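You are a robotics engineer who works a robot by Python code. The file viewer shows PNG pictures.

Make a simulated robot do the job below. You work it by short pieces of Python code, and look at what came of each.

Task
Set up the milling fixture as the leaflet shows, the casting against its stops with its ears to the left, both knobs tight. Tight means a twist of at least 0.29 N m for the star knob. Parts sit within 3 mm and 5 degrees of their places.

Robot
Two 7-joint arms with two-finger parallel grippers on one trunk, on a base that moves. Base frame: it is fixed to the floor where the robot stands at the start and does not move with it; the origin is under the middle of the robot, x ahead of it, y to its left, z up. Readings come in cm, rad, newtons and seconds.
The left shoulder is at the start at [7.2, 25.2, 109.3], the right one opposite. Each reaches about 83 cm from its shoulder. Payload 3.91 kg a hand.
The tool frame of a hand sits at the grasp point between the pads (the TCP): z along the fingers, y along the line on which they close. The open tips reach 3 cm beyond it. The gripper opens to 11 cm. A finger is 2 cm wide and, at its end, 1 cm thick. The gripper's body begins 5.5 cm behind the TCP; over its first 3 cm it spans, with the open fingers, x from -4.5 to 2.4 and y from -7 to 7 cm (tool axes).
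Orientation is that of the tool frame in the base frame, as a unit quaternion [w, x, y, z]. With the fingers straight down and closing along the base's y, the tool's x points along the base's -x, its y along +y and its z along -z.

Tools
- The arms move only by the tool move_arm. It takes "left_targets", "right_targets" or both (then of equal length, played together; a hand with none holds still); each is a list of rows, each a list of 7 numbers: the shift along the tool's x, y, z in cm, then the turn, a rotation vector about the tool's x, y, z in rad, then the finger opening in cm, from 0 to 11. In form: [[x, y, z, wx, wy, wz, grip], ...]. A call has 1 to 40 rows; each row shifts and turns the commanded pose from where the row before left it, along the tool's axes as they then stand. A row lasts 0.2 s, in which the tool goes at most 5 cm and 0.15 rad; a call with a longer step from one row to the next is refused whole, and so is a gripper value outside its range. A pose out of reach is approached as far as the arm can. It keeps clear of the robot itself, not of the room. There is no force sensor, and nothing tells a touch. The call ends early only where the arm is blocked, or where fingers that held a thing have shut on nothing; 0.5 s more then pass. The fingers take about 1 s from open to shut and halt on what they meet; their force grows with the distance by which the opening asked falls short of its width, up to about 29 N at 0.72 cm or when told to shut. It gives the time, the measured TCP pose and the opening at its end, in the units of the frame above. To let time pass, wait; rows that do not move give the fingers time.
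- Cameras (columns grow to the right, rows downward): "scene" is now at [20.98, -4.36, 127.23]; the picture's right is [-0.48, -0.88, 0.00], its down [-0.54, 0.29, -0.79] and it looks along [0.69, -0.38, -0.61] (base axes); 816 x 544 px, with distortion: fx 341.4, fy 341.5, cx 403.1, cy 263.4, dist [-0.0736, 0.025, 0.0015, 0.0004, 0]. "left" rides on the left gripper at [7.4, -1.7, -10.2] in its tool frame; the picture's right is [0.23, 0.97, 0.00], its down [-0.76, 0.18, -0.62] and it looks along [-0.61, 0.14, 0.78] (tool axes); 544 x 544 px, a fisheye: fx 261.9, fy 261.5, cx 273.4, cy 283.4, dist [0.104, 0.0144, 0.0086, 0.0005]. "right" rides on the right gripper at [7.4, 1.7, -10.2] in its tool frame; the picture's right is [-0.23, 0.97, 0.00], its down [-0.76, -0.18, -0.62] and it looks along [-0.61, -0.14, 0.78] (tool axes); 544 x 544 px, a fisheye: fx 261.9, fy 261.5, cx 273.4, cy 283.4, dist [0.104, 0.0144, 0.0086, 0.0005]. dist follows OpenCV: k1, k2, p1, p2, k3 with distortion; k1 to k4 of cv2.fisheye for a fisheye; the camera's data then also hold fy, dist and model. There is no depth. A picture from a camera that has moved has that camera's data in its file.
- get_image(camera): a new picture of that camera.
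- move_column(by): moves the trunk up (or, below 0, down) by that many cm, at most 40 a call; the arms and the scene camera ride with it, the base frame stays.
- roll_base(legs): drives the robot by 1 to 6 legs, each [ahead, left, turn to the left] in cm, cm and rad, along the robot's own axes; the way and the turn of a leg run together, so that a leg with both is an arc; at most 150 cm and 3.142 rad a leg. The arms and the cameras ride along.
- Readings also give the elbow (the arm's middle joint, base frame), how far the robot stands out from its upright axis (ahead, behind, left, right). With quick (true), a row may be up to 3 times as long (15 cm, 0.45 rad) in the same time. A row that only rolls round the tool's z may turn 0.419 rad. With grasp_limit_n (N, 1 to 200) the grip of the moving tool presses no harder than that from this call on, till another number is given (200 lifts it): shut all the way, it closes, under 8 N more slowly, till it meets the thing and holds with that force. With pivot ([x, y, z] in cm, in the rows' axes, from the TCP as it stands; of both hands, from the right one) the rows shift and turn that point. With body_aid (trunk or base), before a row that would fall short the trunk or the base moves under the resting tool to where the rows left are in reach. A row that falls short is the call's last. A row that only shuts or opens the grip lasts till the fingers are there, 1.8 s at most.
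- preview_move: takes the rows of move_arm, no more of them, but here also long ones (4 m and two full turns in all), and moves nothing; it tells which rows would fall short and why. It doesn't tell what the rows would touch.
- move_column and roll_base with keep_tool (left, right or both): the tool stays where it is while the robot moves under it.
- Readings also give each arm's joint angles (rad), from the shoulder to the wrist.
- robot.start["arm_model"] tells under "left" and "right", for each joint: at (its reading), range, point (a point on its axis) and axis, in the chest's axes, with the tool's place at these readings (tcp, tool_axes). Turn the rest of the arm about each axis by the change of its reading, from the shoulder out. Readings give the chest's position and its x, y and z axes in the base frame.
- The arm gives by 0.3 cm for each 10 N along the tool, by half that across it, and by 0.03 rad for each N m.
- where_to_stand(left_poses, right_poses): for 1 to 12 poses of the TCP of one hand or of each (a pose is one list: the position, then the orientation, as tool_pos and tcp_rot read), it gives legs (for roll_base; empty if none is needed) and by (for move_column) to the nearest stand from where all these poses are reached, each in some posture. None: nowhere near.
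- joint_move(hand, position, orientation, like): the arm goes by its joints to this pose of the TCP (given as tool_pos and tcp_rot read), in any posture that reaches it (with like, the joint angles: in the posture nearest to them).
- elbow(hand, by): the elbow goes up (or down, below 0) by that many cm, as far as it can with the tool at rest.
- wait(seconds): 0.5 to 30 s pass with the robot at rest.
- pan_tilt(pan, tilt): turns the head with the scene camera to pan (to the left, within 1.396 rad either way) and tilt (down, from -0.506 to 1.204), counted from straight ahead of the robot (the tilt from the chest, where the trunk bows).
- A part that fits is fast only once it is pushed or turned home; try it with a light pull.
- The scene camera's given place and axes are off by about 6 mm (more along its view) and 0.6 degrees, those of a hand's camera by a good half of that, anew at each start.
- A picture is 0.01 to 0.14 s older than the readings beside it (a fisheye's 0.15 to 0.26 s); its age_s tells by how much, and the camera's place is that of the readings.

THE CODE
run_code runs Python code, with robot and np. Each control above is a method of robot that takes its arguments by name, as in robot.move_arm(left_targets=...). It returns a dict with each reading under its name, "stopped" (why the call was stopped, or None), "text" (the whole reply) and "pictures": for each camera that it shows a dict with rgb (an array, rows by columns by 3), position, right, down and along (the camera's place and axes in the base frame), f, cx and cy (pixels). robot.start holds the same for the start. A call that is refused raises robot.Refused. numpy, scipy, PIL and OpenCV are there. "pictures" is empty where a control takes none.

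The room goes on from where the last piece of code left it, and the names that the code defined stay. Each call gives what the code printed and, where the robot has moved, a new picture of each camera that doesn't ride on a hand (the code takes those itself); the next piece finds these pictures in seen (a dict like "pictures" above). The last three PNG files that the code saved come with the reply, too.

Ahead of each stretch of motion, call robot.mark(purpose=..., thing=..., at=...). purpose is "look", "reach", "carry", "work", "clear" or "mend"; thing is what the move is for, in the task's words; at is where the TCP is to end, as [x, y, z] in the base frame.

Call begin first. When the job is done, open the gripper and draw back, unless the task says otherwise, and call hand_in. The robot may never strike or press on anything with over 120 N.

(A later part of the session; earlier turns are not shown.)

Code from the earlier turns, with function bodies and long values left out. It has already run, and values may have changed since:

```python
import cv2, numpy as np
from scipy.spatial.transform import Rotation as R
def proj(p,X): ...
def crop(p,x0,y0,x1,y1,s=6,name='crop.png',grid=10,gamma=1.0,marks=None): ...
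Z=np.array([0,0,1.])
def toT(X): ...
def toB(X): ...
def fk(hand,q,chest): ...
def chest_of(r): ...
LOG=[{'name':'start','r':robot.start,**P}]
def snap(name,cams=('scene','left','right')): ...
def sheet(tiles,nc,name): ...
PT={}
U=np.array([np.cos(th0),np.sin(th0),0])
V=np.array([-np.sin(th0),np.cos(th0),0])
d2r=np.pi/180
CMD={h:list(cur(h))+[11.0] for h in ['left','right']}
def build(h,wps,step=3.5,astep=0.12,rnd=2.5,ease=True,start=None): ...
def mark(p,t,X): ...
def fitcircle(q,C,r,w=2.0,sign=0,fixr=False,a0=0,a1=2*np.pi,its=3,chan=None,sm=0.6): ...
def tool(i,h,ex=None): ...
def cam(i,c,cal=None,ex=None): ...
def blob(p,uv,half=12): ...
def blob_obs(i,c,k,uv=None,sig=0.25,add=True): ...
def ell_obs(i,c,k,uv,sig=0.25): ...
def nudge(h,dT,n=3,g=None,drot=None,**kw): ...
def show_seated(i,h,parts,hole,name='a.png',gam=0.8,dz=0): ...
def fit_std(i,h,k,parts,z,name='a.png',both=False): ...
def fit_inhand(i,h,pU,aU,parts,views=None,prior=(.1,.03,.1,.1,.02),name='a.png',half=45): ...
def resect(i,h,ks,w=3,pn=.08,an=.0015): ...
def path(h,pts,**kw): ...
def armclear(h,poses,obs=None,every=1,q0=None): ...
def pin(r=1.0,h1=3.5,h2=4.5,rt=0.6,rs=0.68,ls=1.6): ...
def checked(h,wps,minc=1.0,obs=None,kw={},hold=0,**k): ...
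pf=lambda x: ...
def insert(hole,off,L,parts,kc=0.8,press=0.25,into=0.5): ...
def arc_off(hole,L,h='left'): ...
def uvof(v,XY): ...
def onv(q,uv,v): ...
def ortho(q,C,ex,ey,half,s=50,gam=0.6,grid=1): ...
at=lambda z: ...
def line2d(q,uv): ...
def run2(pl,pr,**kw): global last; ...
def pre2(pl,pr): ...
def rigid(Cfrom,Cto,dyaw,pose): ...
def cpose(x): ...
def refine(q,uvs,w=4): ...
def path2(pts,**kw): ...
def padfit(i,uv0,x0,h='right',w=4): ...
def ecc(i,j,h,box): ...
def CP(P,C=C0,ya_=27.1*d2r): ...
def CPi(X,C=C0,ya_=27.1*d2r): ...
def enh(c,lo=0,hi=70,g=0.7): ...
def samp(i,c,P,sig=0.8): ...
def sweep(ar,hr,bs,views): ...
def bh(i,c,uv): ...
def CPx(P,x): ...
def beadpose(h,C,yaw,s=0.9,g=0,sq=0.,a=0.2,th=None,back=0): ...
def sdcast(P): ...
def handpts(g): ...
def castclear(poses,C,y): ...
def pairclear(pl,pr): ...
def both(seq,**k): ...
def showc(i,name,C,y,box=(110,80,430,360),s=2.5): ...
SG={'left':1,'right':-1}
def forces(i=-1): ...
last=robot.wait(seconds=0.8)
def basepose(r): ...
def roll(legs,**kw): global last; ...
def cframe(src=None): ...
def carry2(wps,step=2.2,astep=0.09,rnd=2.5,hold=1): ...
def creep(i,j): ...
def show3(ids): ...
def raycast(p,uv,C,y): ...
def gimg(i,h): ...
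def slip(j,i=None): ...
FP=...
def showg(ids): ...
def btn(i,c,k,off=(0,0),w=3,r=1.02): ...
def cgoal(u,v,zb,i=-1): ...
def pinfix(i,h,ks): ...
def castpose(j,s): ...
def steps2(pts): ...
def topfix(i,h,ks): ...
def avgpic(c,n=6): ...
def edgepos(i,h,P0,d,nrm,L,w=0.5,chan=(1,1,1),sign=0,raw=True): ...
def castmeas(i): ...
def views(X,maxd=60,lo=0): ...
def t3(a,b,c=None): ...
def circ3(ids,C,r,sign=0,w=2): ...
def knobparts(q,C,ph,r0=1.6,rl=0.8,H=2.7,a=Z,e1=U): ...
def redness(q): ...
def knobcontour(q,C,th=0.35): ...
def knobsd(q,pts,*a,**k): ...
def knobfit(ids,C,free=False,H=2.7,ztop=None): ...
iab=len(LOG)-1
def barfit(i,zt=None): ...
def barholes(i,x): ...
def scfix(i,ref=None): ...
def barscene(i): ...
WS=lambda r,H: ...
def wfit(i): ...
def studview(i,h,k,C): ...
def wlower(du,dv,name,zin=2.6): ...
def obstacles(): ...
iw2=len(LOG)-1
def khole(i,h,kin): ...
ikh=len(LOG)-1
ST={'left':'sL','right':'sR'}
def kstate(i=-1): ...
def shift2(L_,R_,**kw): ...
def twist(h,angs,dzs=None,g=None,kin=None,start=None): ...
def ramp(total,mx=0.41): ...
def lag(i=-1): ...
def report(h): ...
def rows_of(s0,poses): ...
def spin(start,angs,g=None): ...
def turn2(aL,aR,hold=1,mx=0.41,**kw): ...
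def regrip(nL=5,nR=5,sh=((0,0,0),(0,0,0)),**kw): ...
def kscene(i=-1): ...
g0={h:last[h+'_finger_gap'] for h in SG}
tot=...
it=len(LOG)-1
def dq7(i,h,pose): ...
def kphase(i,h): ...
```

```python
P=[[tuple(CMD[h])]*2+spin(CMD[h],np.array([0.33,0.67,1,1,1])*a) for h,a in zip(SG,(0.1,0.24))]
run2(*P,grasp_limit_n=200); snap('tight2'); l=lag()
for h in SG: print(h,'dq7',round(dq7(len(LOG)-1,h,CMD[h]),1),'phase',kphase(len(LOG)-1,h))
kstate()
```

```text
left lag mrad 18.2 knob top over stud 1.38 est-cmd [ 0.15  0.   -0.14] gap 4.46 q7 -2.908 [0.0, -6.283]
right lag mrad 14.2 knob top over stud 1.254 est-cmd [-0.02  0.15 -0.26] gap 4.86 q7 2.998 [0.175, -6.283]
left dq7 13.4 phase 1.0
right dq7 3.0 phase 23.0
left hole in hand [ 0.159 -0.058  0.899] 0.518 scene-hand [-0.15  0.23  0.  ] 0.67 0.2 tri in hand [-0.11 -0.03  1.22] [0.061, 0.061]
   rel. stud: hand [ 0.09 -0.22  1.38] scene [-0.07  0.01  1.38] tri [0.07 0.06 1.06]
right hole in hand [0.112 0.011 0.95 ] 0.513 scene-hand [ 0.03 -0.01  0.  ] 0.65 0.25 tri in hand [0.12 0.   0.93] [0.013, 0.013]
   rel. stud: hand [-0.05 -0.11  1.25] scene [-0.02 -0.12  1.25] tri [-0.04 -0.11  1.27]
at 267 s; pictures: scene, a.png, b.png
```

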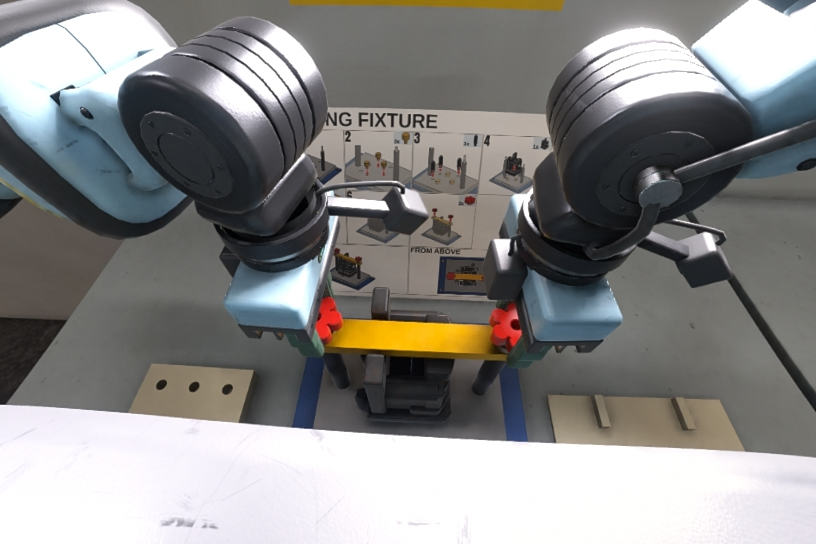

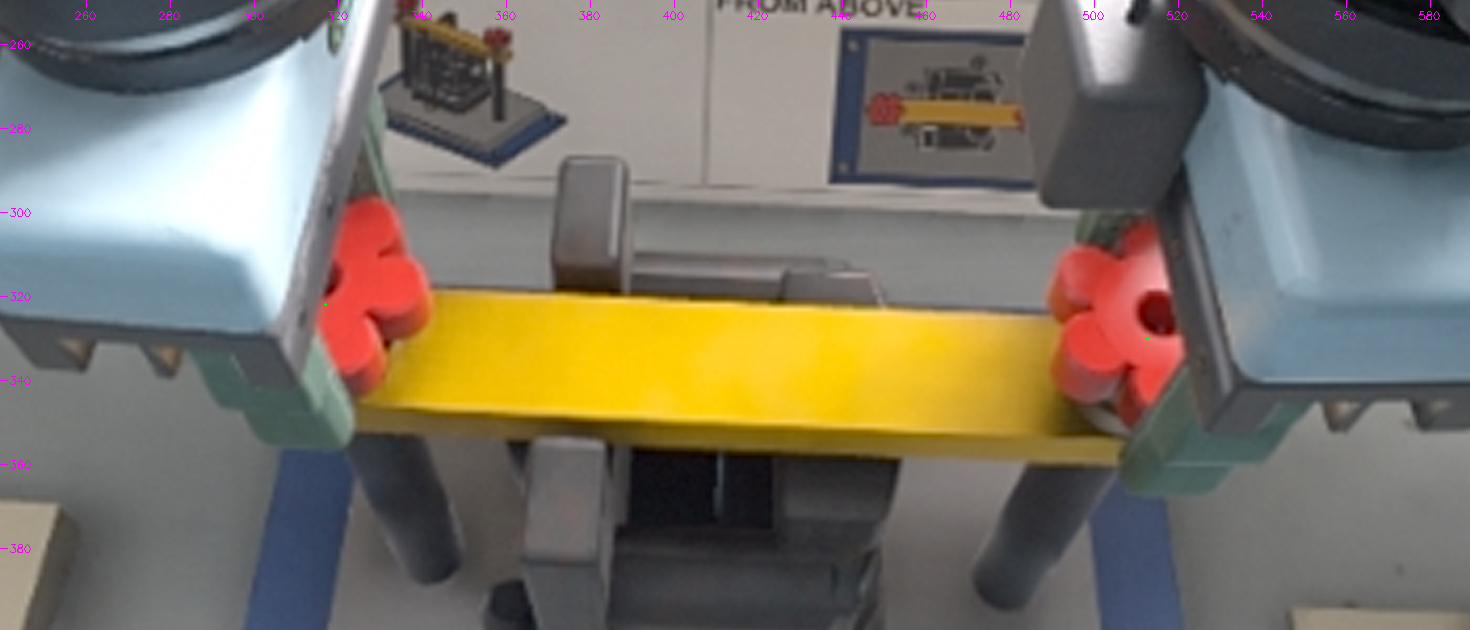

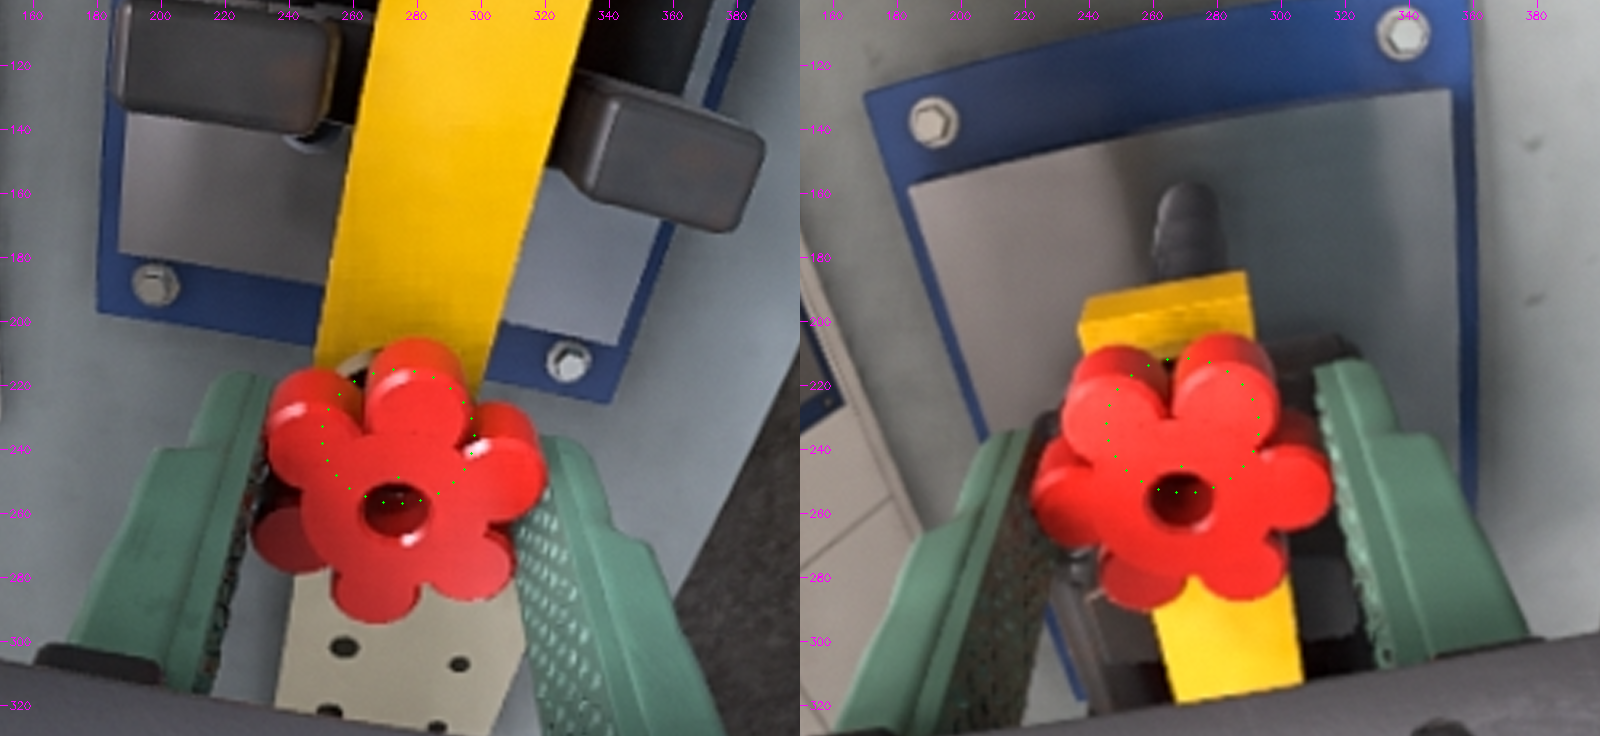

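```python
P=[]
for h in SG:
    p0,M0,_=CMD[h]; s=(p0,M0,6.6); M1=M0@R.from_euler('z',-0.35).as_matrix()
    p=[s]+build(h,[(p0+4.5*Z,M0,6.6,0.6),(p0+toB([1,SG[h]*17,7]),M1,6.6)],step=3.2,rnd=1.5,start=s)[1]; P.append(p+p[-1:])
    print([toT(x[0]).round(1).tolist() for x in p[:6]])
assert pre2(*P)
mark('clear','both star knobs',P[0][-1][0])
run2(*P); snap('final'); ifi=len(LOG)-1; print(last['text'])
for c in ('scene','left','right'): LOG[ifi][c]=dict(LOG[ifi][c],rgb=avgpic(c,4).round().astype(np.uint8))
crop(LOG[-1]['scene'],270,250,560,450,5,'a.png',gamma=0.6,grid=20,marks=proj(cam(-1,'scene'),FP[:3]))
sheet([crop(LOG[-1][h],70,0,470,380,2,None,grid=20,gamma=0.6) for h in SG],2,'b.png')
```

```text
[[63.3, 16.0, 109.5], [63.3, 16.0, 110.1], [63.3, 16.0, 111.6], [63.3, 16.0, 113.4], [63.4, 17.8, 114.3], [63.6, 20.8, 114.7]]
[[63.4, -3.1, 109.6], [63.4, -3.1, 110.1], [63.4, -3.1, 111.7], [63.4, -3.2, 113.4], [63.5, -5.0, 114.4], [63.7, -7.9, 114.8]]
12 every row is in reach
time_s: 270.3
left_tool_pos: [71.26, -13.0, 116.61]
left_tcp_rot: [0.0, -0.572, 0.82, -0.001]
left_finger_gap: 6.56
left_joint angles: [1.878, 1.035, -0.946, 2.328, 1.998, -2.004, -3.016]
left_elbow: [81.33, 12.59, 121.58]
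right_tool_pos: [38.78, -54.84, 116.44]
right_tcp_rot: [0.002, -0.606, 0.796, -0.001]
right_finger_gap: 6.62
right_joint angles: [2.634, 1.131, -1.817, 2.323, -1.066, 1.665, 2.356]
right_elbow: [10.87, -67.46, 130.87]
left joints allow a turn about the tool's z of: [0.0, -6.109]
right joints allow a turn about the tool's z of: [0.698, -5.411]
trunk travel left (down, up): [-45.9, 5.6]
robot x, y, heading: [30.59, -14.07, -0.665]
stands out: [37.5, 28.0, 59.8, 60.8]
chest position: [32.49, -15.85, 120.94]
chest axes: [[0.7439, -0.5823, -0.3279], [0.6164, 0.7874, 0.0001], [0.2581, -0.2022, 0.9447]]
head pan, tilt: [0.049, 0.918]
at 270 s; pictures: scene, a.png, b.png
```

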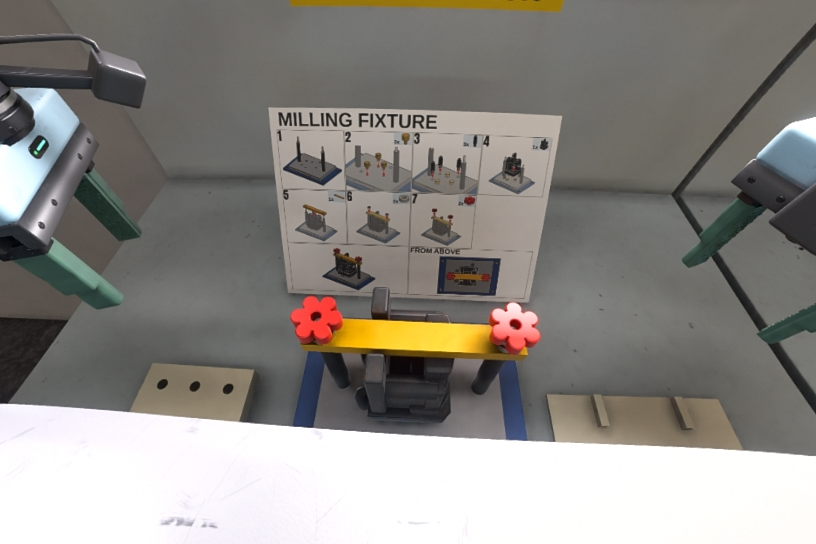

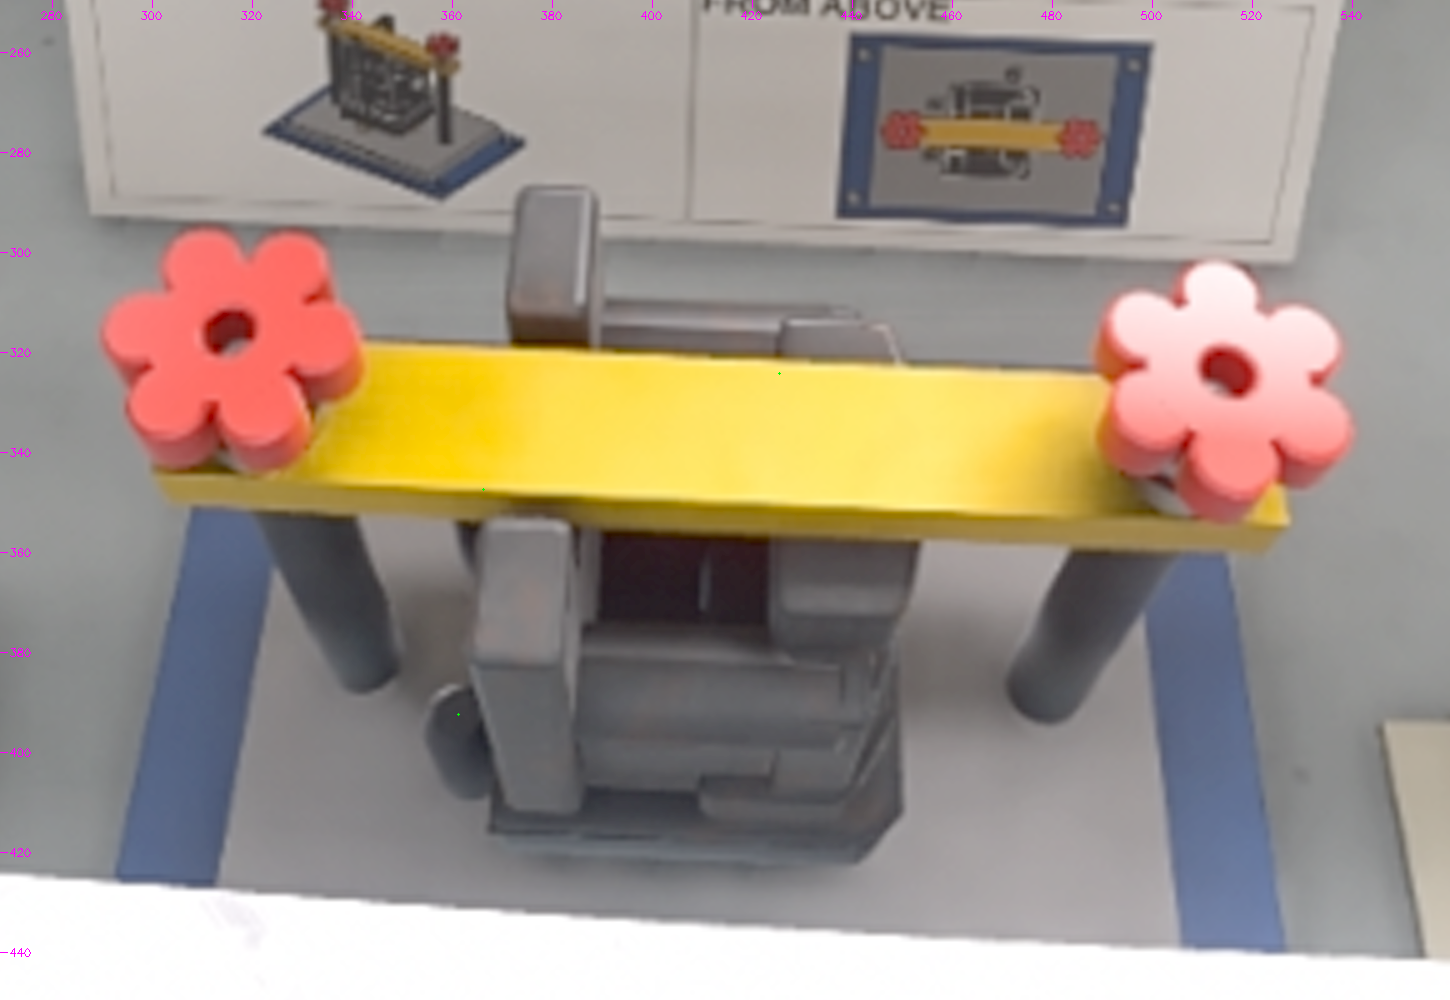

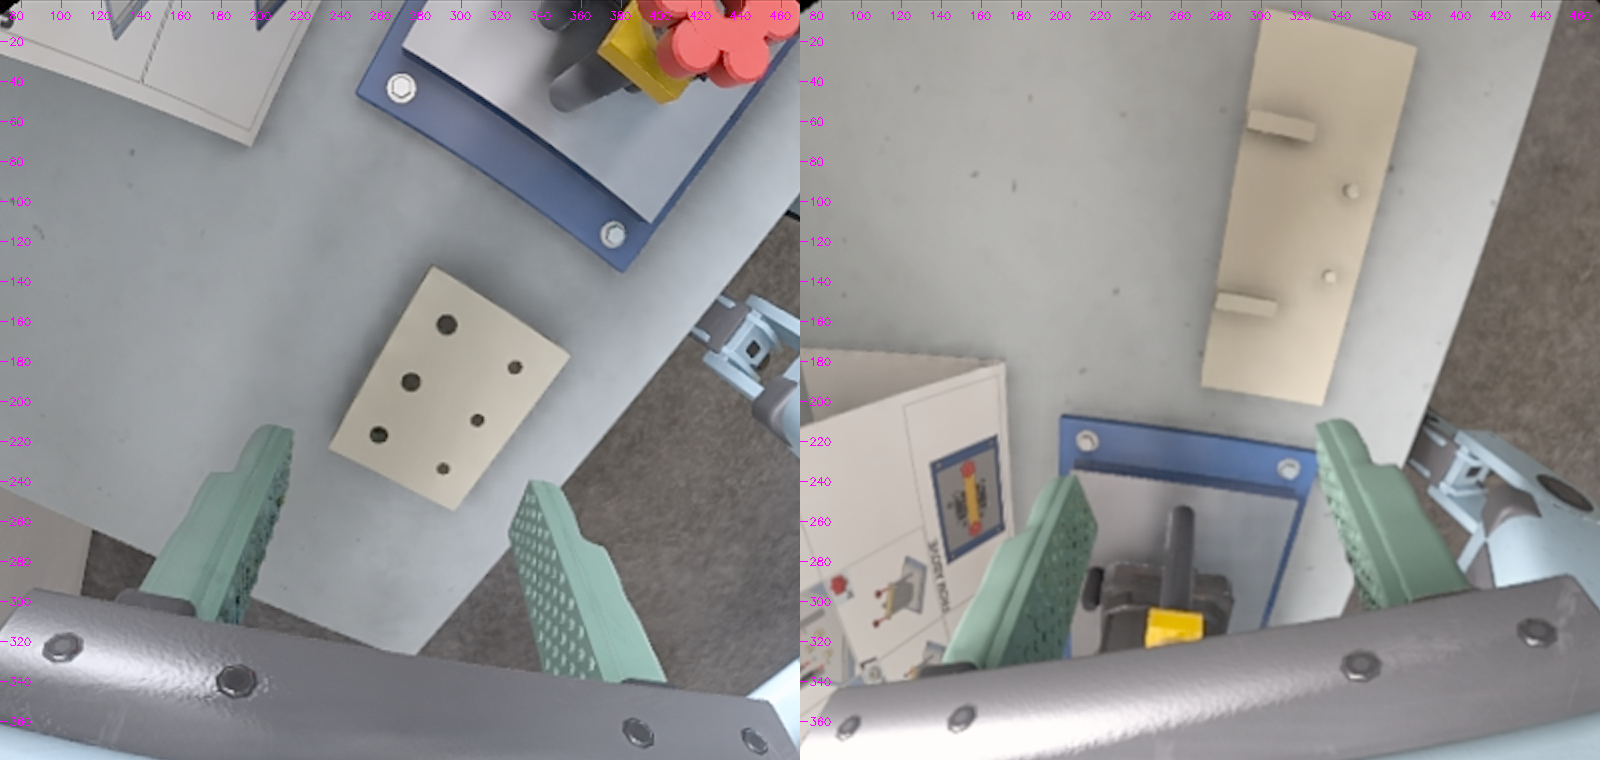

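```python
for nm,i,j,boxes_ in [('clamping',ikh,ifi,{'plate R':(470,375,530,425),'plate L':(290,375,352,420),'ear':(364,352,390,390),'far ear':(368,283,392,315),'base L':(362,400,392,424),'base R':(420,392,456,426)}),('bar+washers',iab,iw2,{'plate R':(535,405,575,435),'plate L':(342,400,380,428),'ear':(430,320,455,345),'base L':(418,368,445,392),'base R':(475,362,505,392)})]:
    print(nm,{k:ecc(i,j,'scene',b)[1].round(2).tolist() for k,b in boxes_.items()})
for i in (iab,iw2,ifi):
    print(LOG[i]['name'],'cast front',edgepos(i,'scene',[58.1,4,90.9],[0,1,0],[1,0,0],6,w=0.4,sign=-1),'plate front',edgepos(i,'scene',[54.1,13,89.38],[0,1,0],[1,0,0],5,w=0.3,chan=(1,0,-1)) if i!=ifi else '')
qs=cam(ifi,'scene')
for h in SG:
    C=fitcircle(qs,PT[ST[h]]+1.22*Z,0.53,w=3,sign=1,chan=(1,-0.5,-0.5))[0]; print(h,toT(C-PT[ST[h]]).round(2))
it2=ifi-1
sheet([ortho(cam(ifi,'right'),np.r_[PT['hC'][:2],91]-1*U,U,V,4,s=65,gam=0.5),ortho(cam(it2-2,'right'),np.r_[PT['hC'][:2],91]-1*U,U,V,4,s=65,gam=0.5),ortho(cam(it2-4,'left'),toB([63.65,11.6,91]),U,V,6.5,s=40,gam=0.5),ortho(cam(it2-3,'left'),toB([63.65,11.6,91]),U,V,6.5,s=40,gam=0.5),ortho(cam(it2-7,'left'),toB([63.65,11.6,91]),U,V,6.5,s=40,gam=0.5),ortho(cam(it2-4,'right'),np.r_[PT['hC'][:2],91]-1*U,U,V,4,s=65,gam=0.5)],3,'a.png')
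```

```text
clamping {'plate R': [-0.25, 0.09], 'plate L': [0.18, -0.83], 'ear': [-0.05, -0.35], 'far ear': [0.07, -0.15], 'base L': [0.3, -0.62], 'base R': [-0.05, -0.16]}
bar+washers {'plate R': [-0.14, 0.01], 'plate L': [-0.05, 0.01], 'ear': [-0.09, 0.47], 'base L': [0.06, -0.05], 'base R': [0.08, -0.06]}
above bar cast front 57.9 plate front 54.08
above wL cast front 57.9 plate front 54.08
final cast front 58.33 plate front 
left [-0.03 -0.09  1.22]
right [-0.09  0.05  1.22]
at 270 s; pictures: a.png
```

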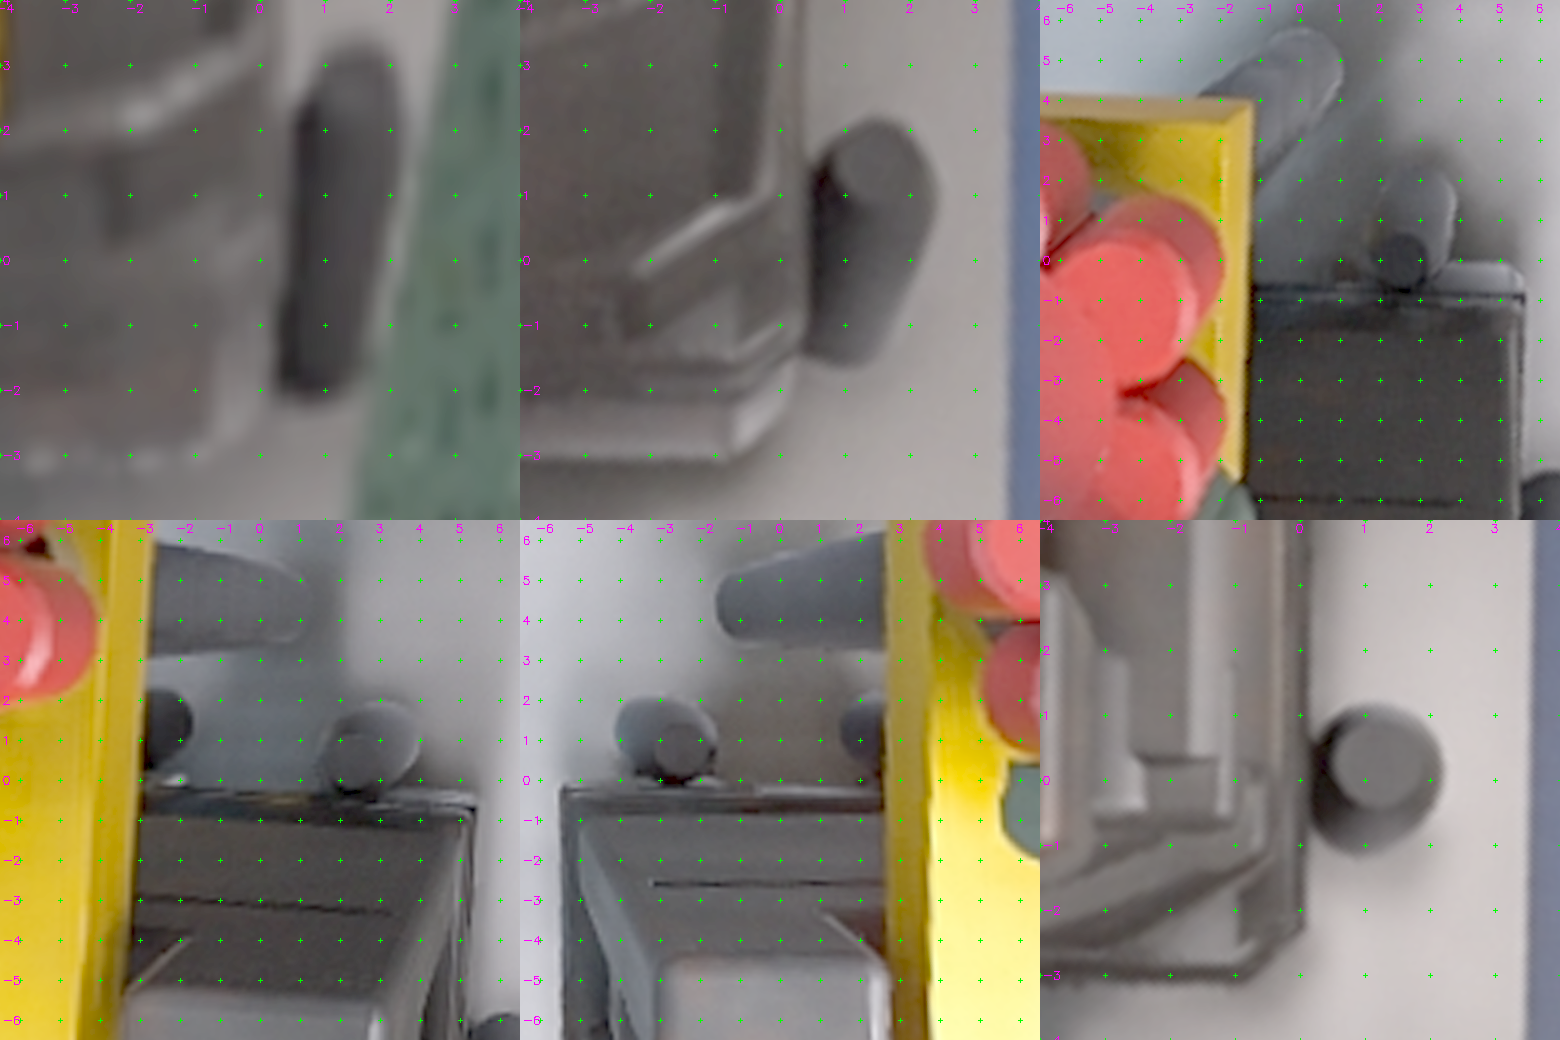

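Request:
hand_in()

```text
Handed in.
```

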